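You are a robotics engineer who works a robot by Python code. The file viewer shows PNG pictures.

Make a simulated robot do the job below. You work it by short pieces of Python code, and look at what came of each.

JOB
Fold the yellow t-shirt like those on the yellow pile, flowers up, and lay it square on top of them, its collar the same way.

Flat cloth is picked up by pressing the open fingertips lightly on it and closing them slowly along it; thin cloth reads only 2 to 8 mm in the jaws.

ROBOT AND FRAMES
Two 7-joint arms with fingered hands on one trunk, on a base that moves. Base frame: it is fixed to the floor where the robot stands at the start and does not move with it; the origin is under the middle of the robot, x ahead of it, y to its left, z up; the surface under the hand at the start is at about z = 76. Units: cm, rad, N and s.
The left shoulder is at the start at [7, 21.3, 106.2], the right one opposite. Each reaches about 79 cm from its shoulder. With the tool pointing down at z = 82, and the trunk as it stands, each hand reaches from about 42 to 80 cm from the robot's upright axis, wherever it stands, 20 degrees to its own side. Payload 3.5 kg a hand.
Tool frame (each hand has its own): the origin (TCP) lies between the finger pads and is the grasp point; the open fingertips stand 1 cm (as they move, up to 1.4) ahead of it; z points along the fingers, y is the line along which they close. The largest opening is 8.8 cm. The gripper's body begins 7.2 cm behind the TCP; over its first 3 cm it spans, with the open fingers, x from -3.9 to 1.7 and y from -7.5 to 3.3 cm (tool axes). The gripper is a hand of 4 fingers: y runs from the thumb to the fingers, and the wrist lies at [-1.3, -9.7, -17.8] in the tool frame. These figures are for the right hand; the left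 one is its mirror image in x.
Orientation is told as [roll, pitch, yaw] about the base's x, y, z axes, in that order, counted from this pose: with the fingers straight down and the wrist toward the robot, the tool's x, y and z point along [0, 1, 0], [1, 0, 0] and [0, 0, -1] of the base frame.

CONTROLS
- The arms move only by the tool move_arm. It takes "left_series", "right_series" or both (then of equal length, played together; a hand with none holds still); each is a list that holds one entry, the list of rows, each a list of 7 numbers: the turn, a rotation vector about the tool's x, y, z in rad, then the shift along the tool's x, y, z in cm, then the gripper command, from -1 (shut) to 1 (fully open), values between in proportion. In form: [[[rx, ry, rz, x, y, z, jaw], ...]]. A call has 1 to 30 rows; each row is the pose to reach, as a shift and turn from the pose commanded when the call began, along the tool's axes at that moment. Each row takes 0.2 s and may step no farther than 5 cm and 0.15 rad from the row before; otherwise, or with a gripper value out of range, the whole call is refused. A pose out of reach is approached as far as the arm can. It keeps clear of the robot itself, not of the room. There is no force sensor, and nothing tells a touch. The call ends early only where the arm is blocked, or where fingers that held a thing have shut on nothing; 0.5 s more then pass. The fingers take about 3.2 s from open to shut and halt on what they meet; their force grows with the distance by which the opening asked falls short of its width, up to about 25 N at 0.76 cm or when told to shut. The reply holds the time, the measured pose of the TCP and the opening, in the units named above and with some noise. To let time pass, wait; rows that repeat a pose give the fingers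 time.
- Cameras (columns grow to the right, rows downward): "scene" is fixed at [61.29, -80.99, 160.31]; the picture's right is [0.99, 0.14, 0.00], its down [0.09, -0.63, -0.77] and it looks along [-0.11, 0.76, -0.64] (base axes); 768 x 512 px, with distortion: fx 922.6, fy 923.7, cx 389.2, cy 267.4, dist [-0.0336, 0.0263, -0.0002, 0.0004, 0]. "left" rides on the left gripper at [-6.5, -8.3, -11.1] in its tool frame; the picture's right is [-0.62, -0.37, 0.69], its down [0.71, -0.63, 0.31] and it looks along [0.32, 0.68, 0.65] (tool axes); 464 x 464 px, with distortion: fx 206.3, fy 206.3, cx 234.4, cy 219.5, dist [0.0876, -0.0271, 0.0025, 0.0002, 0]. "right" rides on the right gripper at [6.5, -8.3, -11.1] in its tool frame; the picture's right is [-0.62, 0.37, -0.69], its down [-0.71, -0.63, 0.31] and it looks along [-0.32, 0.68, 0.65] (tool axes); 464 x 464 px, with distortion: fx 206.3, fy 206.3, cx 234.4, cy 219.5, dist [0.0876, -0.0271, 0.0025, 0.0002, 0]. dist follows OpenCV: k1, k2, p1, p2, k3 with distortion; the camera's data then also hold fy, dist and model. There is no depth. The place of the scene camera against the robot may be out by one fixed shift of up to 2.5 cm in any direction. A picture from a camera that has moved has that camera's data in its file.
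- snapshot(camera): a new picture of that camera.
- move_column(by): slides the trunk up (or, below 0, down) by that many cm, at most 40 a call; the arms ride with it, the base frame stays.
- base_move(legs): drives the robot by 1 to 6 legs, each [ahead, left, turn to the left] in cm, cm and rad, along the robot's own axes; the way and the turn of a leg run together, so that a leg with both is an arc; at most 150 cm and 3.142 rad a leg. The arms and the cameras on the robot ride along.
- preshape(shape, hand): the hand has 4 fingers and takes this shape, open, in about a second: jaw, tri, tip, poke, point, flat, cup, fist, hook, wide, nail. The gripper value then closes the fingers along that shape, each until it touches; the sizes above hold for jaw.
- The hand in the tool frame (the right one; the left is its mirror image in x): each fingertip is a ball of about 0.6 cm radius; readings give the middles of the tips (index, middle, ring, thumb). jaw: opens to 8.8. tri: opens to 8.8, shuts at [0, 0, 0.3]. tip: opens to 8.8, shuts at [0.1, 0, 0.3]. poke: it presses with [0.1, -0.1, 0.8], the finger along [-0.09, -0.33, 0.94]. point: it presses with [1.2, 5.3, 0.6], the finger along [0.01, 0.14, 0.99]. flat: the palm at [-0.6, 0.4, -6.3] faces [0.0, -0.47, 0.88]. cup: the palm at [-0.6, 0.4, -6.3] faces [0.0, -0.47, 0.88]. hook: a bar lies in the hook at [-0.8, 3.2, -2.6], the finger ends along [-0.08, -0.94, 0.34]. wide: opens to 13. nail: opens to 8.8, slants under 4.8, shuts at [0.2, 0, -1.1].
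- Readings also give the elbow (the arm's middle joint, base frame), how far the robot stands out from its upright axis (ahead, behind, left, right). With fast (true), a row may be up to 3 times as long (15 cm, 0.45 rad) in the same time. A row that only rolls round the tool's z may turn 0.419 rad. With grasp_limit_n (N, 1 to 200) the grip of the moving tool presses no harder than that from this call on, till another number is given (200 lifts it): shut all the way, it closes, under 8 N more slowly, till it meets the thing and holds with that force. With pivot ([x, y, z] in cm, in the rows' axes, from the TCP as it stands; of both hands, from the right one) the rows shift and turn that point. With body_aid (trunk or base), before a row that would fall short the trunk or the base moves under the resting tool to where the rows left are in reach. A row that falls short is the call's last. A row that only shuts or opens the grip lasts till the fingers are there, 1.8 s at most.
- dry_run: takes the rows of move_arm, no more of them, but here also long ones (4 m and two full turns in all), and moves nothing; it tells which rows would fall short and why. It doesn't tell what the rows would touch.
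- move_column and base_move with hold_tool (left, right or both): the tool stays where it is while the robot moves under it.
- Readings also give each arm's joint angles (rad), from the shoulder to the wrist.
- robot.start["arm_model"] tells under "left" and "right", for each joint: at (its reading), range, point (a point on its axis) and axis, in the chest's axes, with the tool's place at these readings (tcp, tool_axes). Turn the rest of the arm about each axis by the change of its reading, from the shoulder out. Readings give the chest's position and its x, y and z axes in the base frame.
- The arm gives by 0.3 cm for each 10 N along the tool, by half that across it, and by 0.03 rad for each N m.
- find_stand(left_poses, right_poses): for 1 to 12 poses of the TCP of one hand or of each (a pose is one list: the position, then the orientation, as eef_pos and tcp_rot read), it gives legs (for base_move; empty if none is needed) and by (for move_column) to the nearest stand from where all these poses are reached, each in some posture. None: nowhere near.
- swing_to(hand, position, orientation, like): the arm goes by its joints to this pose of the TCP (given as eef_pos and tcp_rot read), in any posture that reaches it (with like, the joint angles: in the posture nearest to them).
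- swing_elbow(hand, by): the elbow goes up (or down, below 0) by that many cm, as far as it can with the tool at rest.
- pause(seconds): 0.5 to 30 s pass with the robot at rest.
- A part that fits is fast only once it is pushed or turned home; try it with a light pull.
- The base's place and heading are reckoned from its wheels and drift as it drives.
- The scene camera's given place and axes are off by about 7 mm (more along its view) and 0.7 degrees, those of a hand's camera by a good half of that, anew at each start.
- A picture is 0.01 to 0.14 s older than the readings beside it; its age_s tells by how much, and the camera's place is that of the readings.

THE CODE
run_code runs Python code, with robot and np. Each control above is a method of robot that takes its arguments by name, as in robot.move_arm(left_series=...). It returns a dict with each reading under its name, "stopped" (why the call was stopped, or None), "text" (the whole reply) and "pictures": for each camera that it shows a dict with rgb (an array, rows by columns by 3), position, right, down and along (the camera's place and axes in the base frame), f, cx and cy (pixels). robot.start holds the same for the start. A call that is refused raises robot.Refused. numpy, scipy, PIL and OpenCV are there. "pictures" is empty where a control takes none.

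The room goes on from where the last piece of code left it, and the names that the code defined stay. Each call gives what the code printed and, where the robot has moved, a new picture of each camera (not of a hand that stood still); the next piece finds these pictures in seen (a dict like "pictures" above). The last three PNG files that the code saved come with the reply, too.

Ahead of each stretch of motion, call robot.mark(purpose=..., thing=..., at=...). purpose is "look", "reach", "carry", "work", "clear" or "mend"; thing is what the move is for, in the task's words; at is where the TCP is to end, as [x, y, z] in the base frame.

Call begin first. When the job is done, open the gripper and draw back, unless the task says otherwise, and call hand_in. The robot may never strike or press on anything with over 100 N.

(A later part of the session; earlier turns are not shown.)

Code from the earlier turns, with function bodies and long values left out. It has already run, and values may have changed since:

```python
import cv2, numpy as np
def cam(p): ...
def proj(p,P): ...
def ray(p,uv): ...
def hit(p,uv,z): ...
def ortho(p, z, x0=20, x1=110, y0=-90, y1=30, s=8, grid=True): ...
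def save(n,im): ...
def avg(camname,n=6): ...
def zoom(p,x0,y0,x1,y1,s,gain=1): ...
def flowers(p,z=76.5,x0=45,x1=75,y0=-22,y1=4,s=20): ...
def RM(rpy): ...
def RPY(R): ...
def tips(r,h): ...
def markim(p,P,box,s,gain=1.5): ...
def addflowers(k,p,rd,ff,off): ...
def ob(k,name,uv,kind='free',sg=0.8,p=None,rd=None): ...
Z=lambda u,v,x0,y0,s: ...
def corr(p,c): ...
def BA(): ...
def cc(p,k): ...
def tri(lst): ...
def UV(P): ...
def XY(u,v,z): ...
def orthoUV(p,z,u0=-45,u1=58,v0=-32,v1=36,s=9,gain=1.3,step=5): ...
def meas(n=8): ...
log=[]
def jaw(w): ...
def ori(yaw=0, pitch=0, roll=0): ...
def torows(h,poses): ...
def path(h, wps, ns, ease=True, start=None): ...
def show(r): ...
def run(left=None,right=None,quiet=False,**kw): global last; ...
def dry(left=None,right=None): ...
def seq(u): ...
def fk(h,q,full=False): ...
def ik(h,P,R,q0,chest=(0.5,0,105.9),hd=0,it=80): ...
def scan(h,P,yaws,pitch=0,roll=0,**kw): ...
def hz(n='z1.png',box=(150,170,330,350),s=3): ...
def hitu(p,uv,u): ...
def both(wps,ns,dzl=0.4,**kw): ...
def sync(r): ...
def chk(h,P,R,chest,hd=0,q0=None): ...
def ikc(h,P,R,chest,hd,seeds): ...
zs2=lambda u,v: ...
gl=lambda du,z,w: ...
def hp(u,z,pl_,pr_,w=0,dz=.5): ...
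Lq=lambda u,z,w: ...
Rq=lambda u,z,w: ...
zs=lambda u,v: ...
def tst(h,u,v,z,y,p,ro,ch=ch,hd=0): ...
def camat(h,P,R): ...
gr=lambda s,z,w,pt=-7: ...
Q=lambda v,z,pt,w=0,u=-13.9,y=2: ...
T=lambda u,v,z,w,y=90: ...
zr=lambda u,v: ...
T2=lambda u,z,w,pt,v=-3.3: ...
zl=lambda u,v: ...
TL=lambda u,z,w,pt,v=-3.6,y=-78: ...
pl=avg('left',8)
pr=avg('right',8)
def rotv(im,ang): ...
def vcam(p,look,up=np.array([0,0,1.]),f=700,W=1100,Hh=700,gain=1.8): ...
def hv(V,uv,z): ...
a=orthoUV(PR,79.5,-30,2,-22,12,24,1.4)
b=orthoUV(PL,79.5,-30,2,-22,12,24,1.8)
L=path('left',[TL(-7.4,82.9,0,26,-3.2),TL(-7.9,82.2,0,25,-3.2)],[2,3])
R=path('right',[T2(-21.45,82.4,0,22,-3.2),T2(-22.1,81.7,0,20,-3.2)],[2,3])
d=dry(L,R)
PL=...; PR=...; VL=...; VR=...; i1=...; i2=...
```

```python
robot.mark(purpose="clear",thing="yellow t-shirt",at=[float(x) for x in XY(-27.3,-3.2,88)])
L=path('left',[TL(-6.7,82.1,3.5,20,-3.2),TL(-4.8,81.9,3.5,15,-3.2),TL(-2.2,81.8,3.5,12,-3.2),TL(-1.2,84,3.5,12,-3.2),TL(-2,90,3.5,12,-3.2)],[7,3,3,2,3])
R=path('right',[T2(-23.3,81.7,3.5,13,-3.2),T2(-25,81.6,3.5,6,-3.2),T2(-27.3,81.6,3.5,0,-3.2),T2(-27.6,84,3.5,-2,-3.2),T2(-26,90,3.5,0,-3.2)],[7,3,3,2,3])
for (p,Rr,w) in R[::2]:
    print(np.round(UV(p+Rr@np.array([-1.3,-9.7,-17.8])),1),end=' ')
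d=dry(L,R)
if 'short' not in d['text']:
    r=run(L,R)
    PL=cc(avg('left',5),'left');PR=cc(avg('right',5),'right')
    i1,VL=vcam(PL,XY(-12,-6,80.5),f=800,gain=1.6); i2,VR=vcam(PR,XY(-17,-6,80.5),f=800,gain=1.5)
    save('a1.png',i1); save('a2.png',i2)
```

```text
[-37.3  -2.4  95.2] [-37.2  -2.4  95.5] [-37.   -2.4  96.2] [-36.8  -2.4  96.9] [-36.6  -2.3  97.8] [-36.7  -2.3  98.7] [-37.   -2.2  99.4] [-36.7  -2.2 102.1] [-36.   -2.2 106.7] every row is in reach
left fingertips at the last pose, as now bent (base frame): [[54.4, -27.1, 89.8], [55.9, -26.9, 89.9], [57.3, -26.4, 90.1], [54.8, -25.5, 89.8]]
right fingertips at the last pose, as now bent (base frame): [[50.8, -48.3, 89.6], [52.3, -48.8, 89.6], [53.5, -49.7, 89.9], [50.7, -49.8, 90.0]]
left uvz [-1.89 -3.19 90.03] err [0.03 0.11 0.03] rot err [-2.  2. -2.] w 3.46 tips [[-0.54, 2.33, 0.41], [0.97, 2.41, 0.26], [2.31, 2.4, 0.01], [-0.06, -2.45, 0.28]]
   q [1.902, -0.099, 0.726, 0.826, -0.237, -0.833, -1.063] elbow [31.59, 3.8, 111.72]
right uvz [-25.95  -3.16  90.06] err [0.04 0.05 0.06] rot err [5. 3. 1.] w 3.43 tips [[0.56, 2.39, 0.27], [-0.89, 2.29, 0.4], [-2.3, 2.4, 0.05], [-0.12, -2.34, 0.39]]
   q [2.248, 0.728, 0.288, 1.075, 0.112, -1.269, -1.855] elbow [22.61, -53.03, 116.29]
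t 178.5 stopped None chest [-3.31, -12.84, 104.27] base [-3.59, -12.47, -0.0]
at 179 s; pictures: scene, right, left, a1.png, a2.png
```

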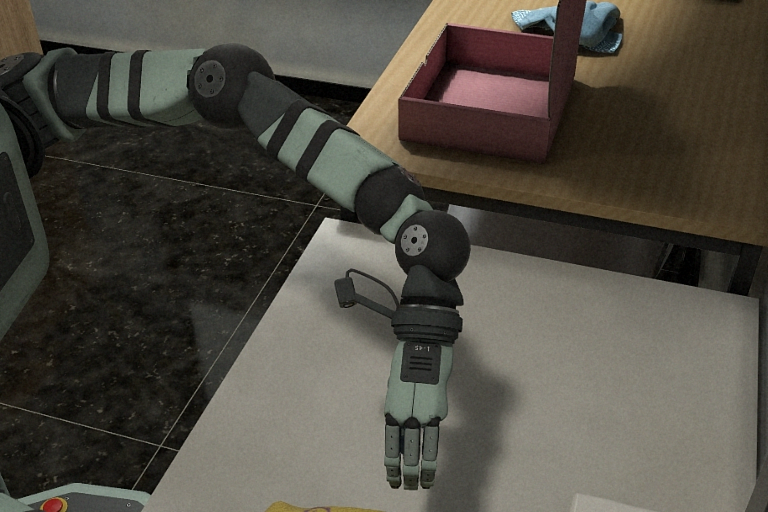

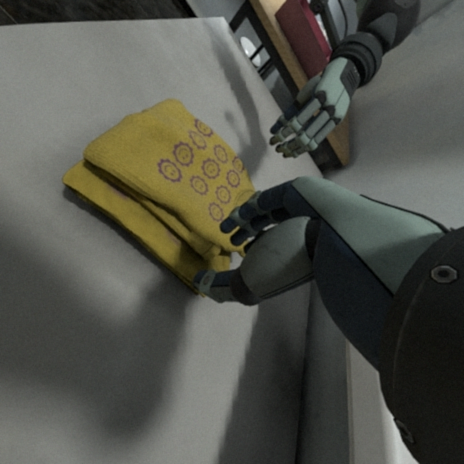

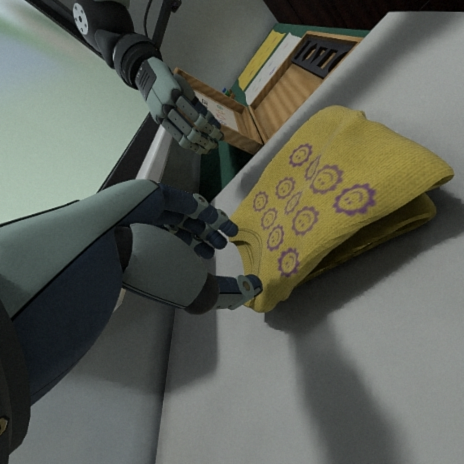

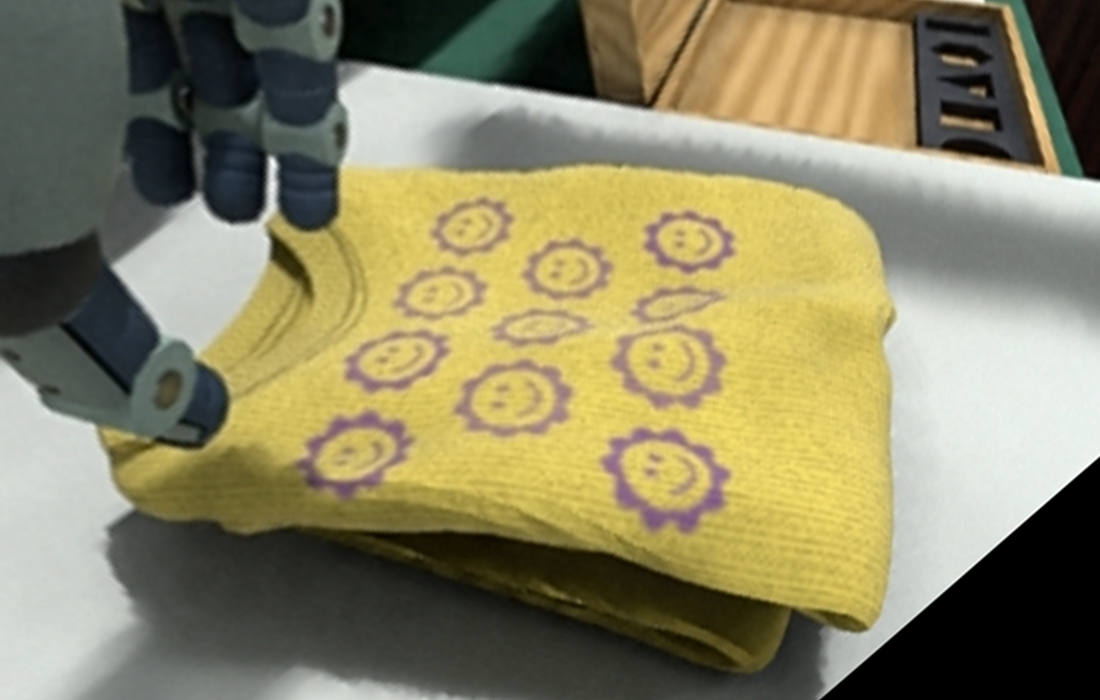

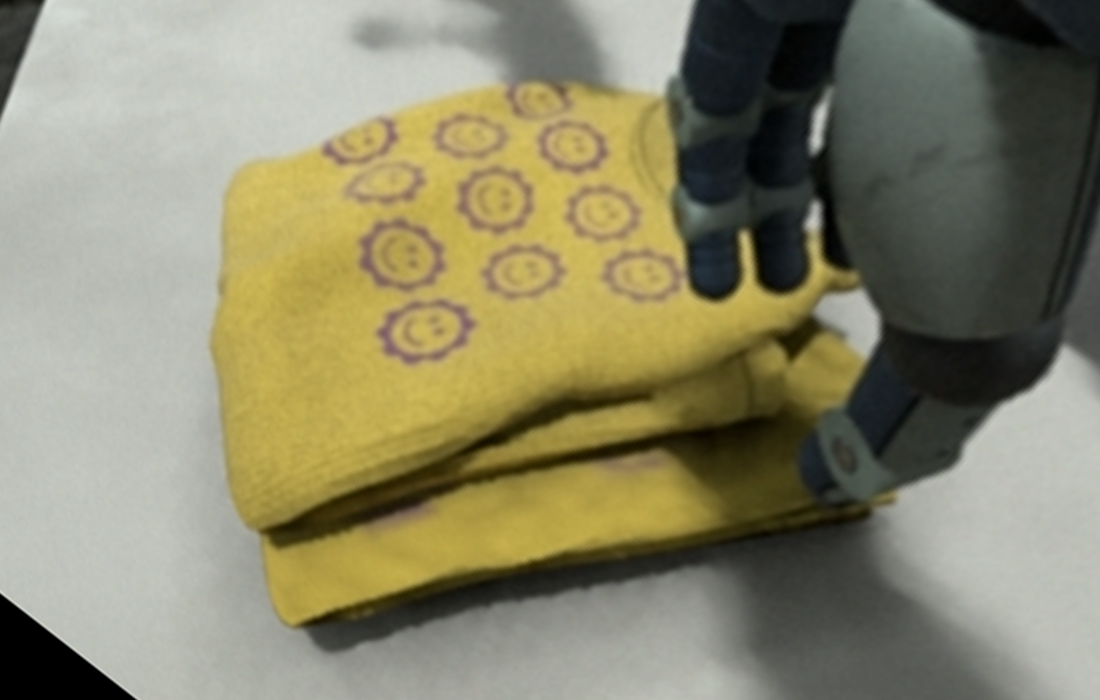

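```python
def triV(lst):
    M=np.zeros((3,3));b=np.zeros(3);RS=[]
    for V,(x,y) in lst:
        D=V['along']+(x-V['cx'])/V['f']*V['right']+(y-V['cy'])/V['f']*V['down'];D/=np.linalg.norm(D);Q_=np.eye(3)-np.outer(D,D);M+=Q_;b+=Q_@V['position'];RS.append((Q_,V['position']))
    X=np.linalg.solve(M,b); return np.round(UV(X),1),round(sum(np.linalg.norm(q@(X-c)) for q,c in RS),2)
pairs={'r1 L':((357,455),(538,98)),'r1 2':((398,360),(572,146)),'r1 3':((441,293),(602,213)),'r1 R':((473,229),(643,275)),
'r2 L':((514,398),(471,136)),'r2 M':((542,327),(496,201)),'r2 R':((567,269),(523,271)),
'r3 L':((666,479),(360,141)),'r3 2':((669,366),(385,184)),'r3 3':((678,302),(402,256)),'r3 R':((689,241),(426,330)),'nearL':((870,625),(235,170)),'pinch':((893,315),(213,345))}
for k,(a,b) in pairs.items(): print(k,triV([(VL,a),(VR,b)]))
print('pile top R',hv(VR,[(290,622),(500,572),(700,535),(890,498),(265,545)],79.2))
print('pile bot L',hv(VL,[(380,555),(550,610),(740,672),(785,620)],77))
for z in (80,81,82): print(z,'R',hv(VR,[(255,530),(450,478),(600,440),(780,410),(785,350),(855,285)],z).tolist(),'\n   L',hv(VL,[(130,505),(240,533),(450,535),(620,555),(790,605),(865,630)],z).tolist())
a=orthoUV(PR,81.5,-30,2,-22,12,24,1.4); b=orthoUV(PL,81.5,-30,2,-22,12,24,1.6)
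save('a1.png',np.hstack([b,a]))
```

```text
r1 L (array([-4.5, -3.4, 82.3]), np.float64(0.5))
r1 2 (array([-8.2, -2.8, 82.3]), np.float64(0.54))
r1 3 (array([-11.9,  -2.5,  81.9]), np.float64(0.66))
r1 R (array([-15.6,  -2.1,  82.1]), np.float64(0.57))
r2 L (array([-7.4, -6.7, 82.8]), np.float64(0.47))
r2 M (array([-10.9,  -6.4,  82.4]), np.float64(0.58))
r2 R (array([-14.5,  -6.1,  82. ]), np.float64(0.6))
r3 L (array([ -6.3, -11.2,  82.5]), np.float64(0.28))
r3 2 (array([ -9.9, -10.4,  83. ]), np.float64(0.3))
r3 3 (array([-13.3, -10.1,  82.5]), np.float64(0.54))
r3 R (array([-16.9,  -9.8,  82.5]), np.float64(0.51))
nearL (array([ -4.8, -16.5,  80.8]), np.float64(0.18))
pinch (array([-15.6, -16.6,  82. ]), np.float64(0.26))
pile top R [[-24.1 -15.2  79.2]
 [-23.9  -9.1  79.2]
 [-24.2  -3.   79.2]
 [-24.3   3.3  79.2]
 [-21.5 -15.9  79.2]]
pile bot L [[ -5.   -2.8  77. ]
 [ -4.8  -8.4  77. ]
 [ -4.7 -14.   77. ]
 [ -6.7 -15.   77. ]]
80 R [[-21.4, -16.0, 80.0], [-20.9, -10.1, 80.0], [-20.6, -5.2, 80.0], [-20.8, 0.9, 80.0], [-18.5, 2.1, 80.0], [-16.1, 6.0, 80.0]] 
   L [[-2.5, 3.4, 80.0], [-2.7, -0.1, 80.0], [-4.5, -5.6, 80.0], [-5.3, -10.2, 80.0], [-5.3, -14.7, 80.0], [-5.2, -16.5, 80.0]]
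81 R [[-22.0, -15.7, 81.0], [-21.6, -10.1, 81.0], [-21.3, -5.4, 81.0], [-21.5, 0.4, 81.0], [-19.2, 1.6, 81.0], [-16.9, 5.3, 81.0]] 
   L [[-2.0, 2.6, 81.0], [-2.2, -0.8, 81.0], [-3.9, -6.0, 81.0], [-4.7, -10.3, 81.0], [-4.6, -14.6, 81.0], [-4.5, -16.3, 81.0]]
82 R [[-22.6, -15.4, 82.0], [-22.2, -10.1, 82.0], [-21.9, -5.6, 82.0], [-22.1, -0.1, 82.0], [-19.9, 1.0, 82.0], [-17.8, 4.5, 82.0]] 
   L [[-1.5, 1.7, 82.0], [-1.7, -1.4, 82.0], [-3.3, -6.3, 82.0], [-4.0, -10.4, 82.0], [-4.0, -14.4, 82.0], [-3.9, -16.1, 82.0]]
at 179 s; pictures: a1.png
```

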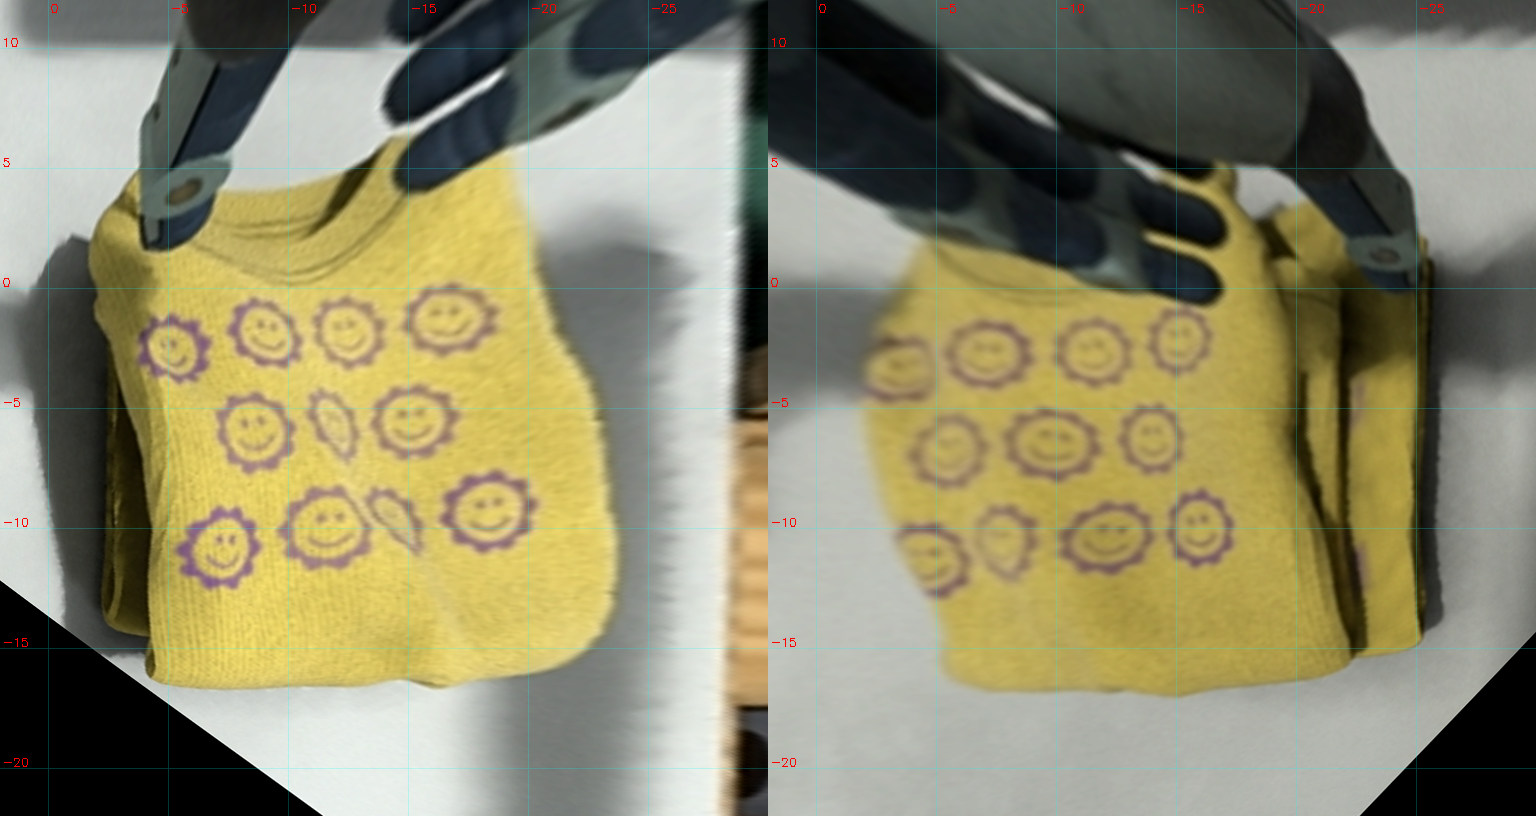

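```python
robot.mark(purpose="mend",thing="yellow t-shirt",at=[float(x) for x in XY(-22.2,-3.5,81.5)])
R=path('right',[T2(-20.3,85,3.5,0,-3.2),T2(-19.7,81.6,3.5,0,-3.2),T2(-22.2,81.5,3.5,0,-3.5)],[4,4,5])
d=dry(None,R)
if 'short' not in d['text']:
    r=run(None,R)
    PL=cc(avg('left',5),'left');PR=cc(avg('right',5),'right')
    i1,VL=vcam(PL,XY(-12,-6,80.5),f=800,gain=1.6); i2,VR=vcam(PR,XY(-22,-6,80.5),f=600,gain=1.5)
    save('a1.png',i1); save('a2.png',i2)
    a=orthoUV(PR,79.2,-30,2,-22,12,24,1.4); b=orthoUV(PL,82.3,-30,2,-22,12,24,1.6)
    save('a3.png',np.hstack([b,a]))
```

```text
every row is in reach
right fingertips at the last pose, as now bent (base frame): [[51.4, -43.4, 81.2], [52.8, -43.8, 81.1], [54.2, -44.0, 81.5], [51.1, -48.3, 81.2]]
left uvz [-1.87 -3.21 90.01] err [0.01 0.13 0.01] rot err [-2.  2. -2.] w 3.46 tips [[-0.54, 2.33, 0.41], [0.97, 2.41, 0.26], [2.31, 2.4, 0.01], [-0.06, -2.45, 0.28]]
   q [1.901, -0.099, 0.726, 0.824, -0.237, -0.833, -1.063] elbow [31.6, 3.69, 111.71]
right uvz [-21.9   -3.52  81.65] err [0.03 0.3  0.15] rot err [7. 1. 3.] w 3.5 tips [[0.56, 2.39, 0.27], [-0.92, 2.32, 0.28], [-2.3, 2.4, 0.05], [-0.12, -2.34, 0.39]]
   q [2.086, 0.724, 0.349, 1.182, 0.033, -1.047, -1.836] elbow [24.41, -52.81, 113.09]
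t 181.6 stopped None chest [-3.35, -12.77, 104.26] base [-3.59, -12.47, -0.0]
at 182 s; pictures: scene, right, a1.png, a2.png, a3.png
```

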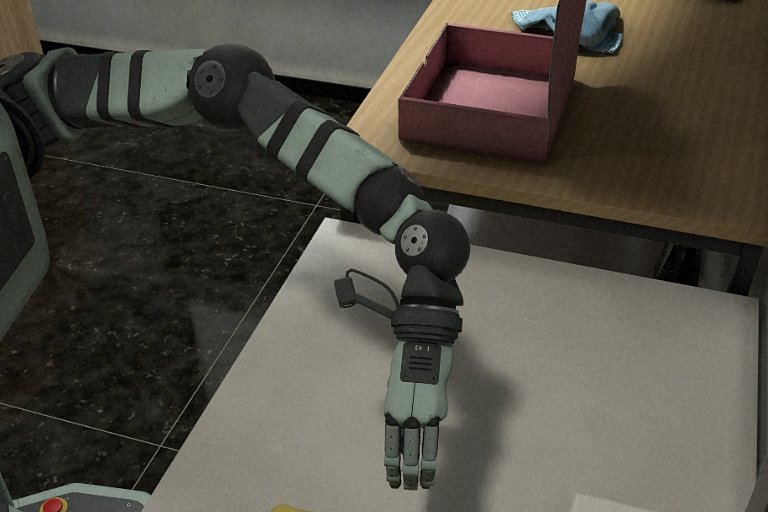

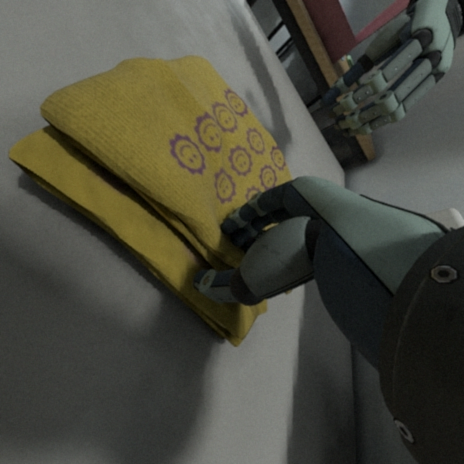

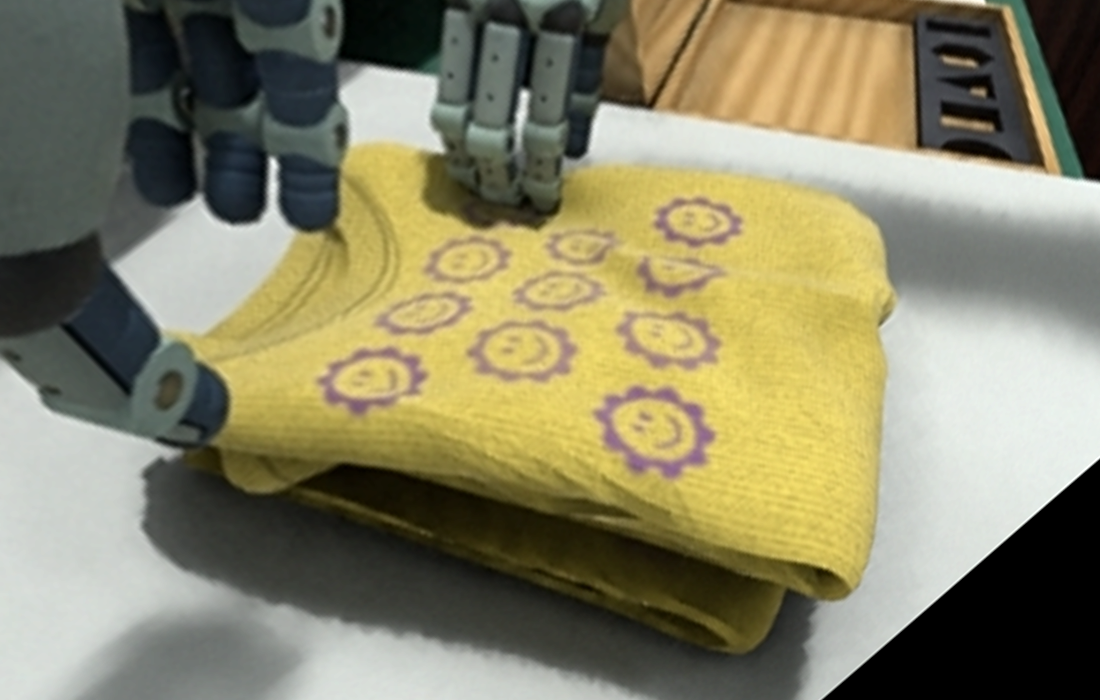

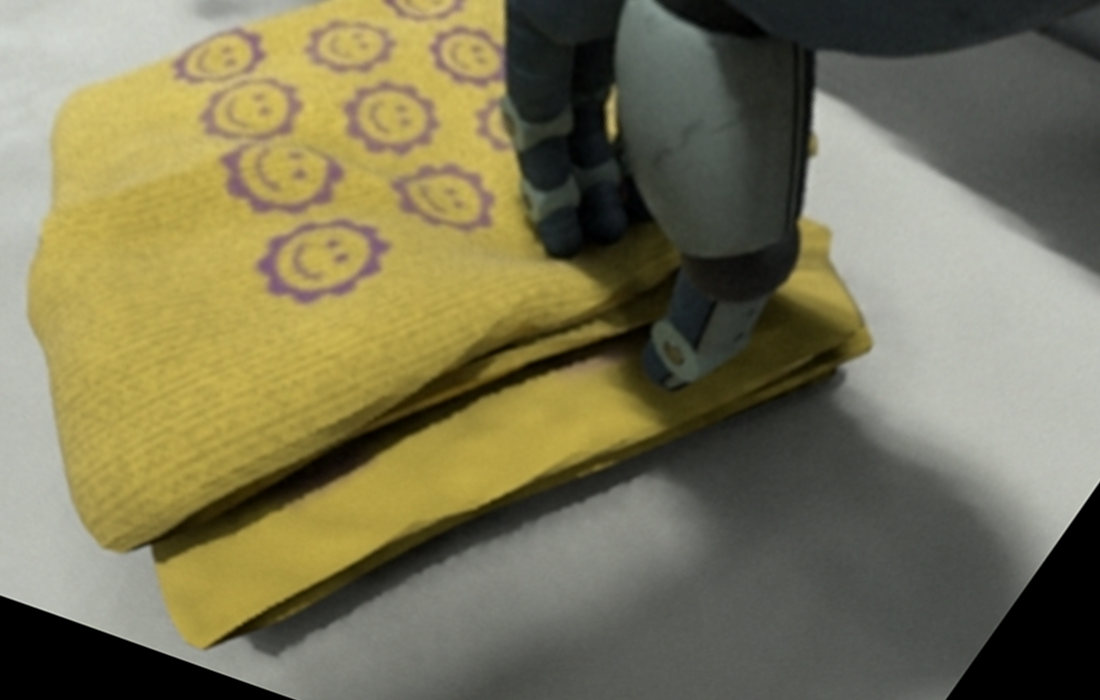

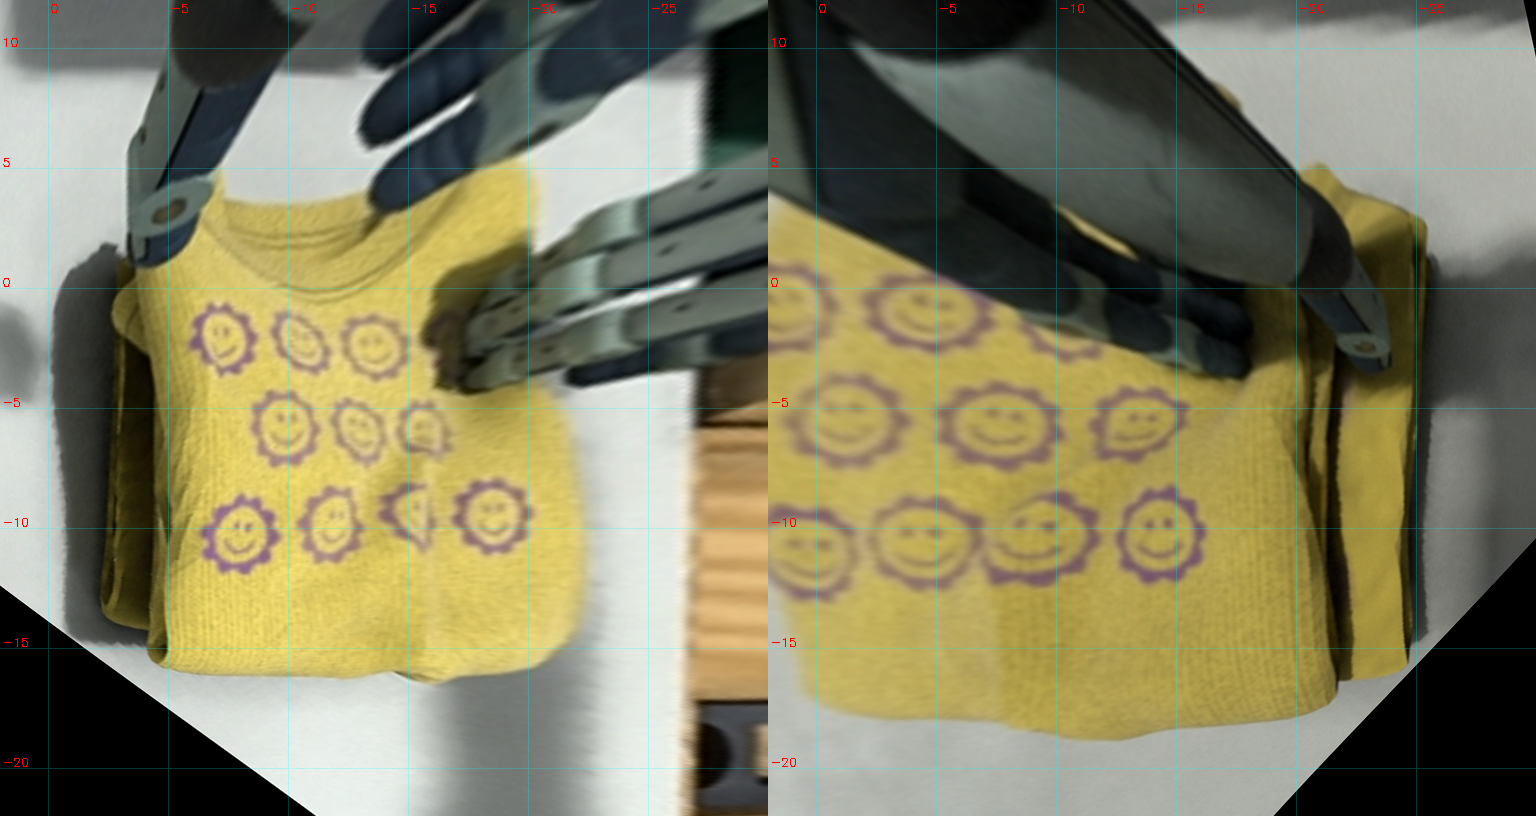

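```python
pairs={'r2 L':((523,350),(350,46)),'r2 M':((560,290),(391,117)),'r2 R':((582,246),(445,197)),'r1 2':((425,313),(470,55)),
'r3 L':((655,432),(219,56)),'r3 2':((668,339),(252,110)),'r3 3':((678,276),(282,178)),'r3 R':((699,222),(323,261)),'nearL':((852,595),(68,100)),'pinch':((897,300),(28,300))}
for k,(a,b) in pairs.items(): print(k,triV([(VL,a),(VR,b)]))
print('pile top R',hv(VR,[(203,645),(420,530),(600,445),(866,325),(155,545),(828,228)],79.2))
print('pile bot L',hv(VL,[(190,467),(380,530),(550,590),(735,653),(783,600)],77))
for z in (80,81,82): print(z,'R',hv(VR,[(110,550),(200,515),(380,425),(500,372),(640,325)],z).tolist(),'\n   L',hv(VL,[(230,450),(260,492),(450,485),(620,540),(790,585),(850,597)],z).tolist())
for r_ in log[-16:]:
    Rr=RM(r_['right_tcp_rot']); print(r_['t'],np.round(UV(r_['right_eef_pos']),1),round(np.degrees(np.arccos(-Rr[2,2]))),r_['right_gripper_width'])
```

```text
r2 L (array([-9. , -6.5, 83. ]), np.float64(0.69))
r2 M (array([-12.7,  -6.4,  82.4]), np.float64(0.73))
r2 R (array([-16.3,  -6.1,  81.7]), np.float64(0.75))
r1 2 (array([-10.2,  -2.7,  82.4]), np.float64(0.65))
r3 L (array([ -7.4, -10.7,  82.8]), np.float64(0.44))
r3 2 (array([-11.2, -10.3,  82.8]), np.float64(0.59))
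r3 3 (array([-14.6, -10. ,  82.6]), np.float64(0.93))
r3 R (array([-18.2, -10. ,  82.5]), np.float64(0.75))
nearL (array([ -5.1, -16. ,  81.4]), np.float64(0.26))
pinch (array([-16.1, -16.7,  82.3]), np.float64(0.38))
pile top R [[-24.6 -15.6  79.2]
 [-24.4 -10.7  79.2]
 [-24.4  -5.8  79.2]
 [-24.7   3.2  79.2]
 [-21.9 -16.3  79.2]
 [-21.    5.2  79.2]]
pile bot L [[ -6.    5.1  77. ]
 [ -5.8  -2.3  77. ]
 [ -5.5  -8.2  77. ]
 [ -5.2 -13.8  77. ]
 [ -7.4 -14.9  77. ]]
80 R [[-22.0, -16.8, 80.0], [-22.1, -15.0, 80.0], [-21.8, -10.6, 80.0], [-21.7, -7.3, 80.0], [-22.1, -3.2, 80.0]] 
   L [[-5.2, 1.9, 80.0], [-4.1, 0.2, 80.0], [-6.1, -4.9, 80.0], [-5.8, -10.1, 80.0], [-5.9, -14.6, 80.0], [-6.0, -16.1, 80.0]]
81 R [[-22.6, -16.3, 81.0], [-22.7, -14.6, 81.0], [-22.4, -10.6, 81.0], [-22.3, -7.6, 81.0], [-22.7, -3.7, 81.0]] 
   L [[-4.5, 1.2, 81.0], [-3.5, -0.5, 81.0], [-5.4, -5.3, 81.0], [-5.1, -10.2, 81.0], [-5.2, -14.5, 81.0], [-5.3, -15.9, 81.0]]
82 R [[-23.3, -15.8, 82.0], [-23.3, -14.3, 82.0], [-23.1, -10.6, 82.0], [-23.0, -7.8, 82.0], [-23.3, -4.3, 82.0]] 
   L [[-3.9, 0.4, 82.0], [-2.9, -1.2, 82.0], [-4.7, -5.7, 82.0], [-4.4, -10.3, 82.0], [-4.5, -14.4, 82.0], [-4.6, -15.7, 82.0]]
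128.6 [-13.7 -14.4  81.4] 52 0.19
133.0 [-13.7 -13.9  82.8] 49 3.36
139.4 [-10.1  -8.4  95. ] 0 4.85
145.3 [-13.3  -1.3  81.7] 0 8.76
147.8 [-12.4  -7.   88.4] 0 5.35
150.5 [-19.2  -3.1  81. ] 15 4.51
152.5 [-17.7  -3.1  81. ] 19 1.44
155.2 [-20.4  -3.1  81.4] 18 0.62
161.3 [-20.4  -3.2  81.5] 18 0.62
163.1 [-20.4  -3.2  81.5] 18 0.62
165.1 [-20.4  -3.2  81.5] 18 0.6
169.9 [-20.4  -3.2  81.5] 18 0.6
172.2 [-20.8  -3.2  81.9] 24 0.6
173.8 [-21.9  -3.1  81.7] 21 0.55
178.5 [-25.9  -3.2  90.1] 0 3.43
181.6 [-21.9  -3.5  81.6] 0 3.5
at 182 s; pictures: none, as the robot has not moved
```

```python
robot.mark(purpose="mend",thing="yellow t-shirt",at=[float(x) for x in XY(-22.4,-5.6,81.8)])
R=path('right',[T2(-21.9,83.0,3.8,4,-3.8),T2(-21.4,82.6,4.5,12,-5.4),T2(-21.2,81.0,4.5,15,-5.6),T2(-20.1,81.0,1.4,19,-5.6),T2(-19.9,81.1,0,19,-5.6),T2(-19.9,81.2,0,19,-5.6),T2(-20.6,82.0,0,18,-5.6),T2(-22.3,81.9,0,16,-5.6)],[2,2,3,6,3,2,3,4])
d=dry(None,R)
if 'short' not in d['text']:
    r=run(None,R)
    PL=cc(avg('left',5),'left');PR=cc(avg('right',5),'right')
    i1,VL=vcam(PL,XY(-12,-6,80.5),f=800,gain=1.6); i2,VR=vcam(PR,XY(-22,-6,80.5),f=600,gain=1.5)
    save('a1.png',i1); save('a2.png',i2)
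    a=orthoUV(PR,79.2,-30,2,-22,12,24,1.4); b=orthoUV(PL,82.3,-30,2,-22,12,24,1.6)
    save('a3.png',np.hstack([b,a]))
```

```text
every row is in reach
right fingertips at the last pose, as now bent (base frame): [[49.3, -43.2, 82.3], [50.7, -43.6, 82.3], [52.1, -43.8, 82.6], [49.0, -47.9, 81.0]]
left uvz [-1.88 -3.19 90.02] err [0.03 0.12 0.02] rot err [-2.  2. -2.] w 3.46 tips [[-0.54, 2.33, 0.41], [0.97, 2.41, 0.26], [2.31, 2.4, 0.01], [-0.06, -2.45, 0.28]]
   q [1.901, -0.099, 0.726, 0.826, -0.237, -0.833, -1.065] elbow [31.6, 3.79, 111.69]
right uvz [-22.14  -5.58  81.92] err [0.05 0.15 0.02] rot err [-1.  3. -3.] w 0.79 tips [[1.06, 1.22, 0.42], [-0.75, 1.22, 0.39], [-2.35, 0.75, 0.08], [0.42, -0.28, -0.01]]
   q [2.002, 0.93, 0.487, 1.204, -0.112, -1.133, -1.815] elbow [21.32, -56.8, 109.8]
t 187.2 stopped None chest [-3.32, -12.83, 104.29] base [-3.59, -12.47, -0.0]
at 187 s; pictures: scene, right, a1.png, a2.png, a3.png
```

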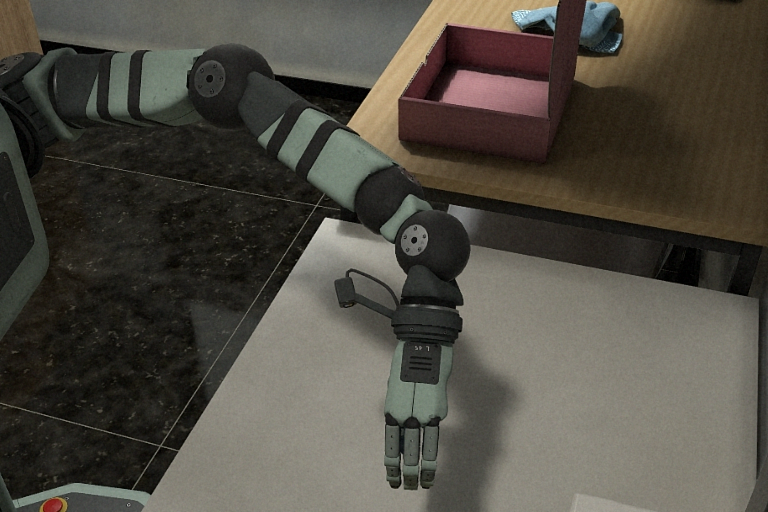

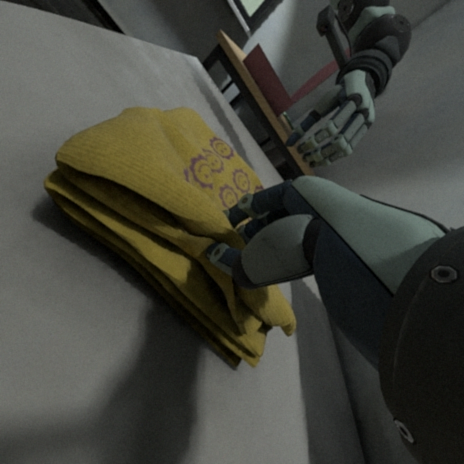

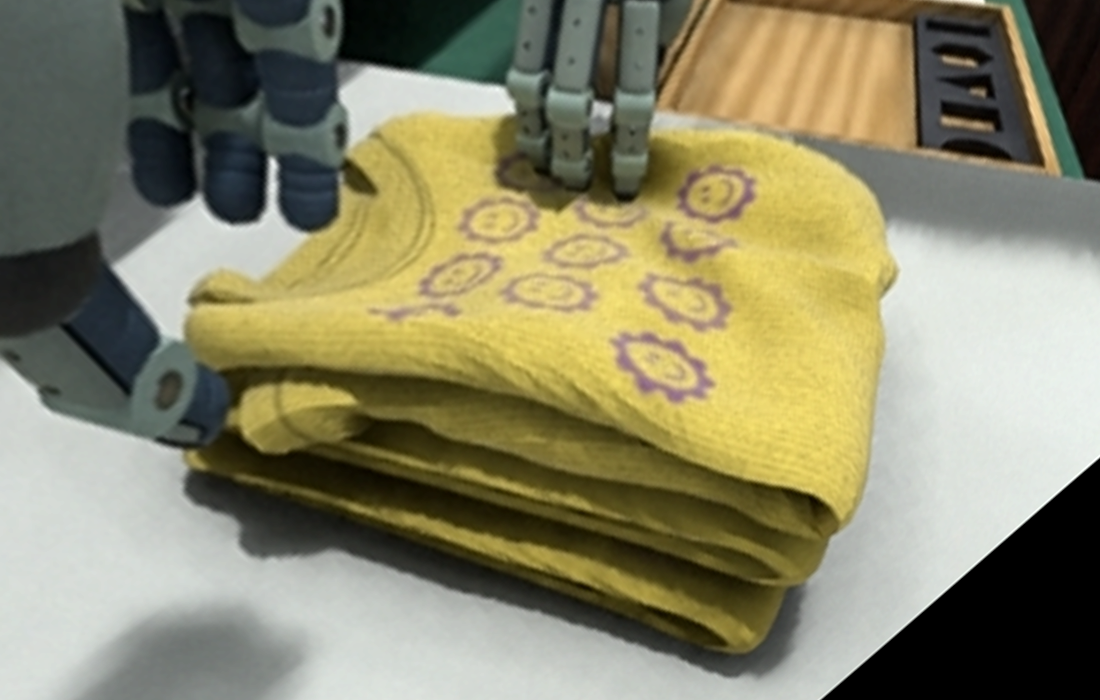

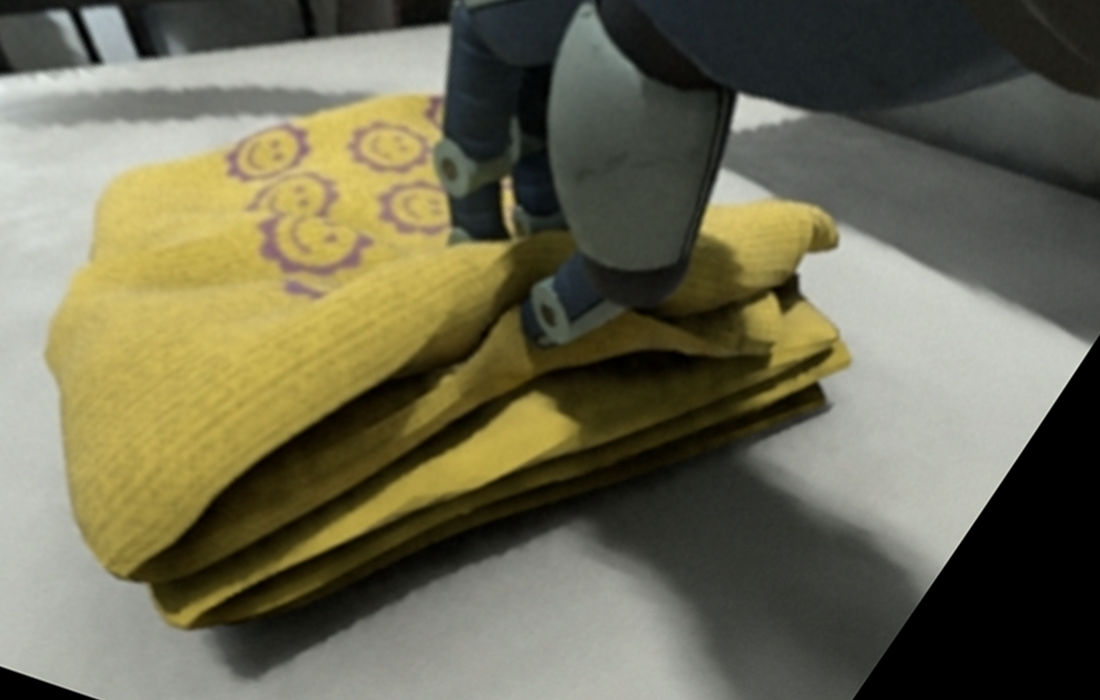

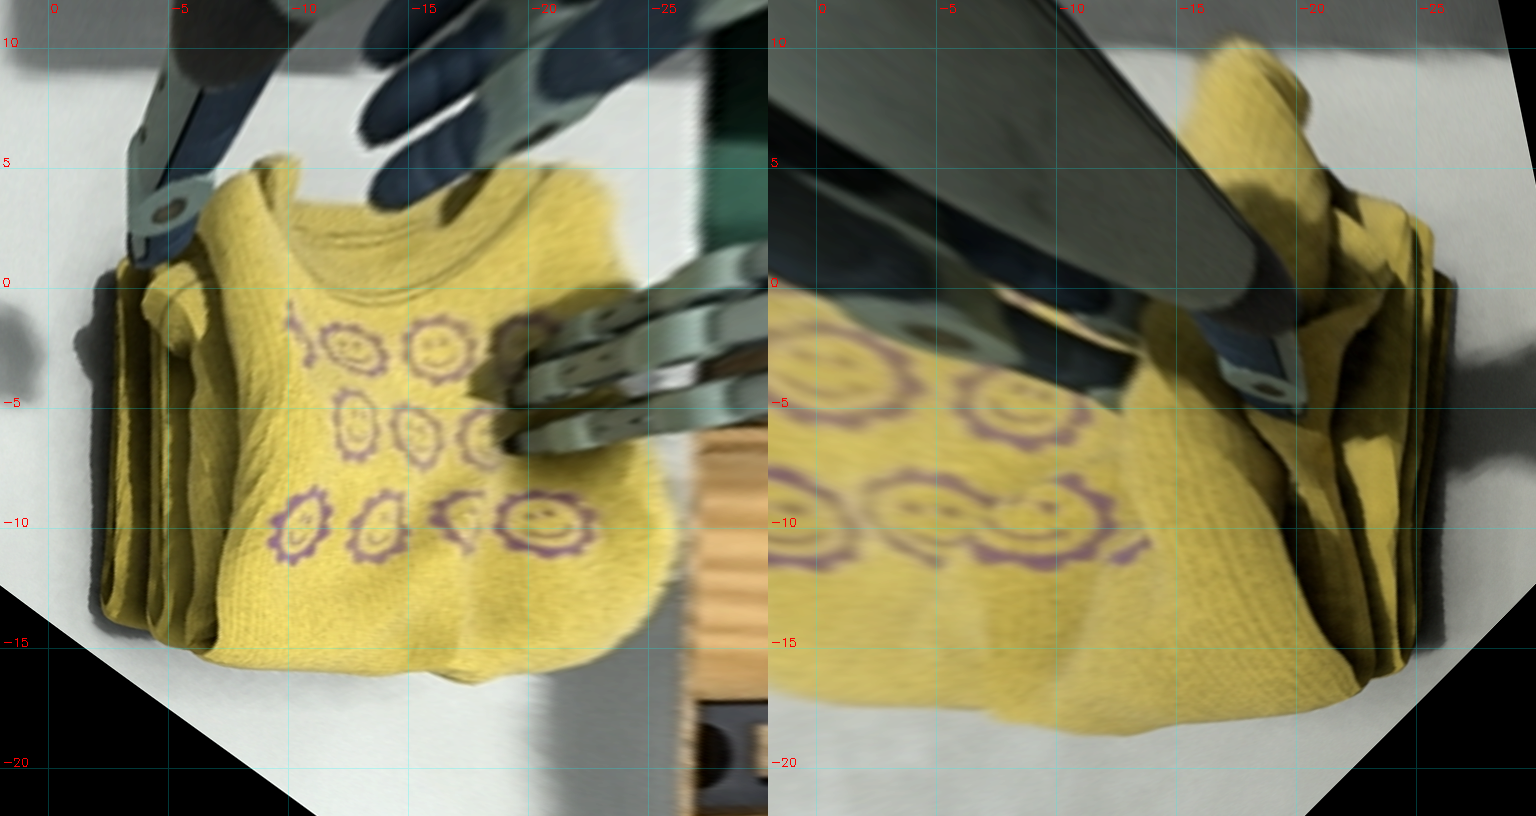

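```python
robot.mark(purpose="clear",thing="yellow t-shirt",at=[float(x) for x in XY(-25,-5.6,89)])
R=path('right',[T2(-22.3,81.4,0.6,16,-5.6),T2(-23.6,81.7,3.4,9,-5.6),T2(-24.6,83.4,3.5,4,-5.6),T2(-25,89,3.5,0,-5.6)],[2,6,3,4])
d=dry(None,R)
if 'short' not in d['text']:
    r=run(None,R)
    PL=cc(avg('left',5),'left');PR=cc(avg('right',5),'right')
    i1,VL=vcam(PL,XY(-12,-6,80.5),f=800,gain=1.6); i2,VR=vcam(PR,XY(-17,-6,80.5),f=800,gain=1.5)
    save('a1.png',i1); save('a2.png',i2)
    a=orthoUV(PR,82.3,-30,2,-22,12,24,1.4); b=orthoUV(PL,82.3,-30,2,-22,12,24,1.6)
    save('a3.png',np.hstack([b,a]))
```

```text
every row is in reach
right fingertips at the last pose, as now bent (base frame): [[48.1, -46.9, 88.6], [50.0, -47.3, 88.6], [51.4, -48.1, 88.9], [48.5, -48.5, 89.0]]
left uvz [-1.89 -3.17 90.  ] err [0.04 0.1  0.  ] rot err [-2.  2. -2.] w 3.46 tips [[-0.54, 2.33, 0.41], [0.97, 2.41, 0.26], [2.31, 2.4, 0.01], [-0.06, -2.45, 0.28]]
   q [1.901, -0.099, 0.726, 0.824, -0.237, -0.833, -1.065] elbow [31.6, 3.79, 111.69]
right uvz [-24.89  -5.59  89.02] err [0.02 0.11 0.02] rot err [ 3. -5.  3.] w 3.46 tips [[0.45, 2.36, 0.31], [-0.97, 2.37, 0.41], [-2.32, 2.43, -0.04], [0.03, -2.34, 0.27]]
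   q [2.351, 0.773, 0.262, 1.274, 0.195, -1.145, -1.916] elbow [20.61, -54.01, 117.5]
t 190.9 stopped None chest [-3.31, -12.84, 104.28] base [-3.59, -12.47, -0.0]
at 191 s; pictures: scene, right, a1.png, a2.png, a3.png
```

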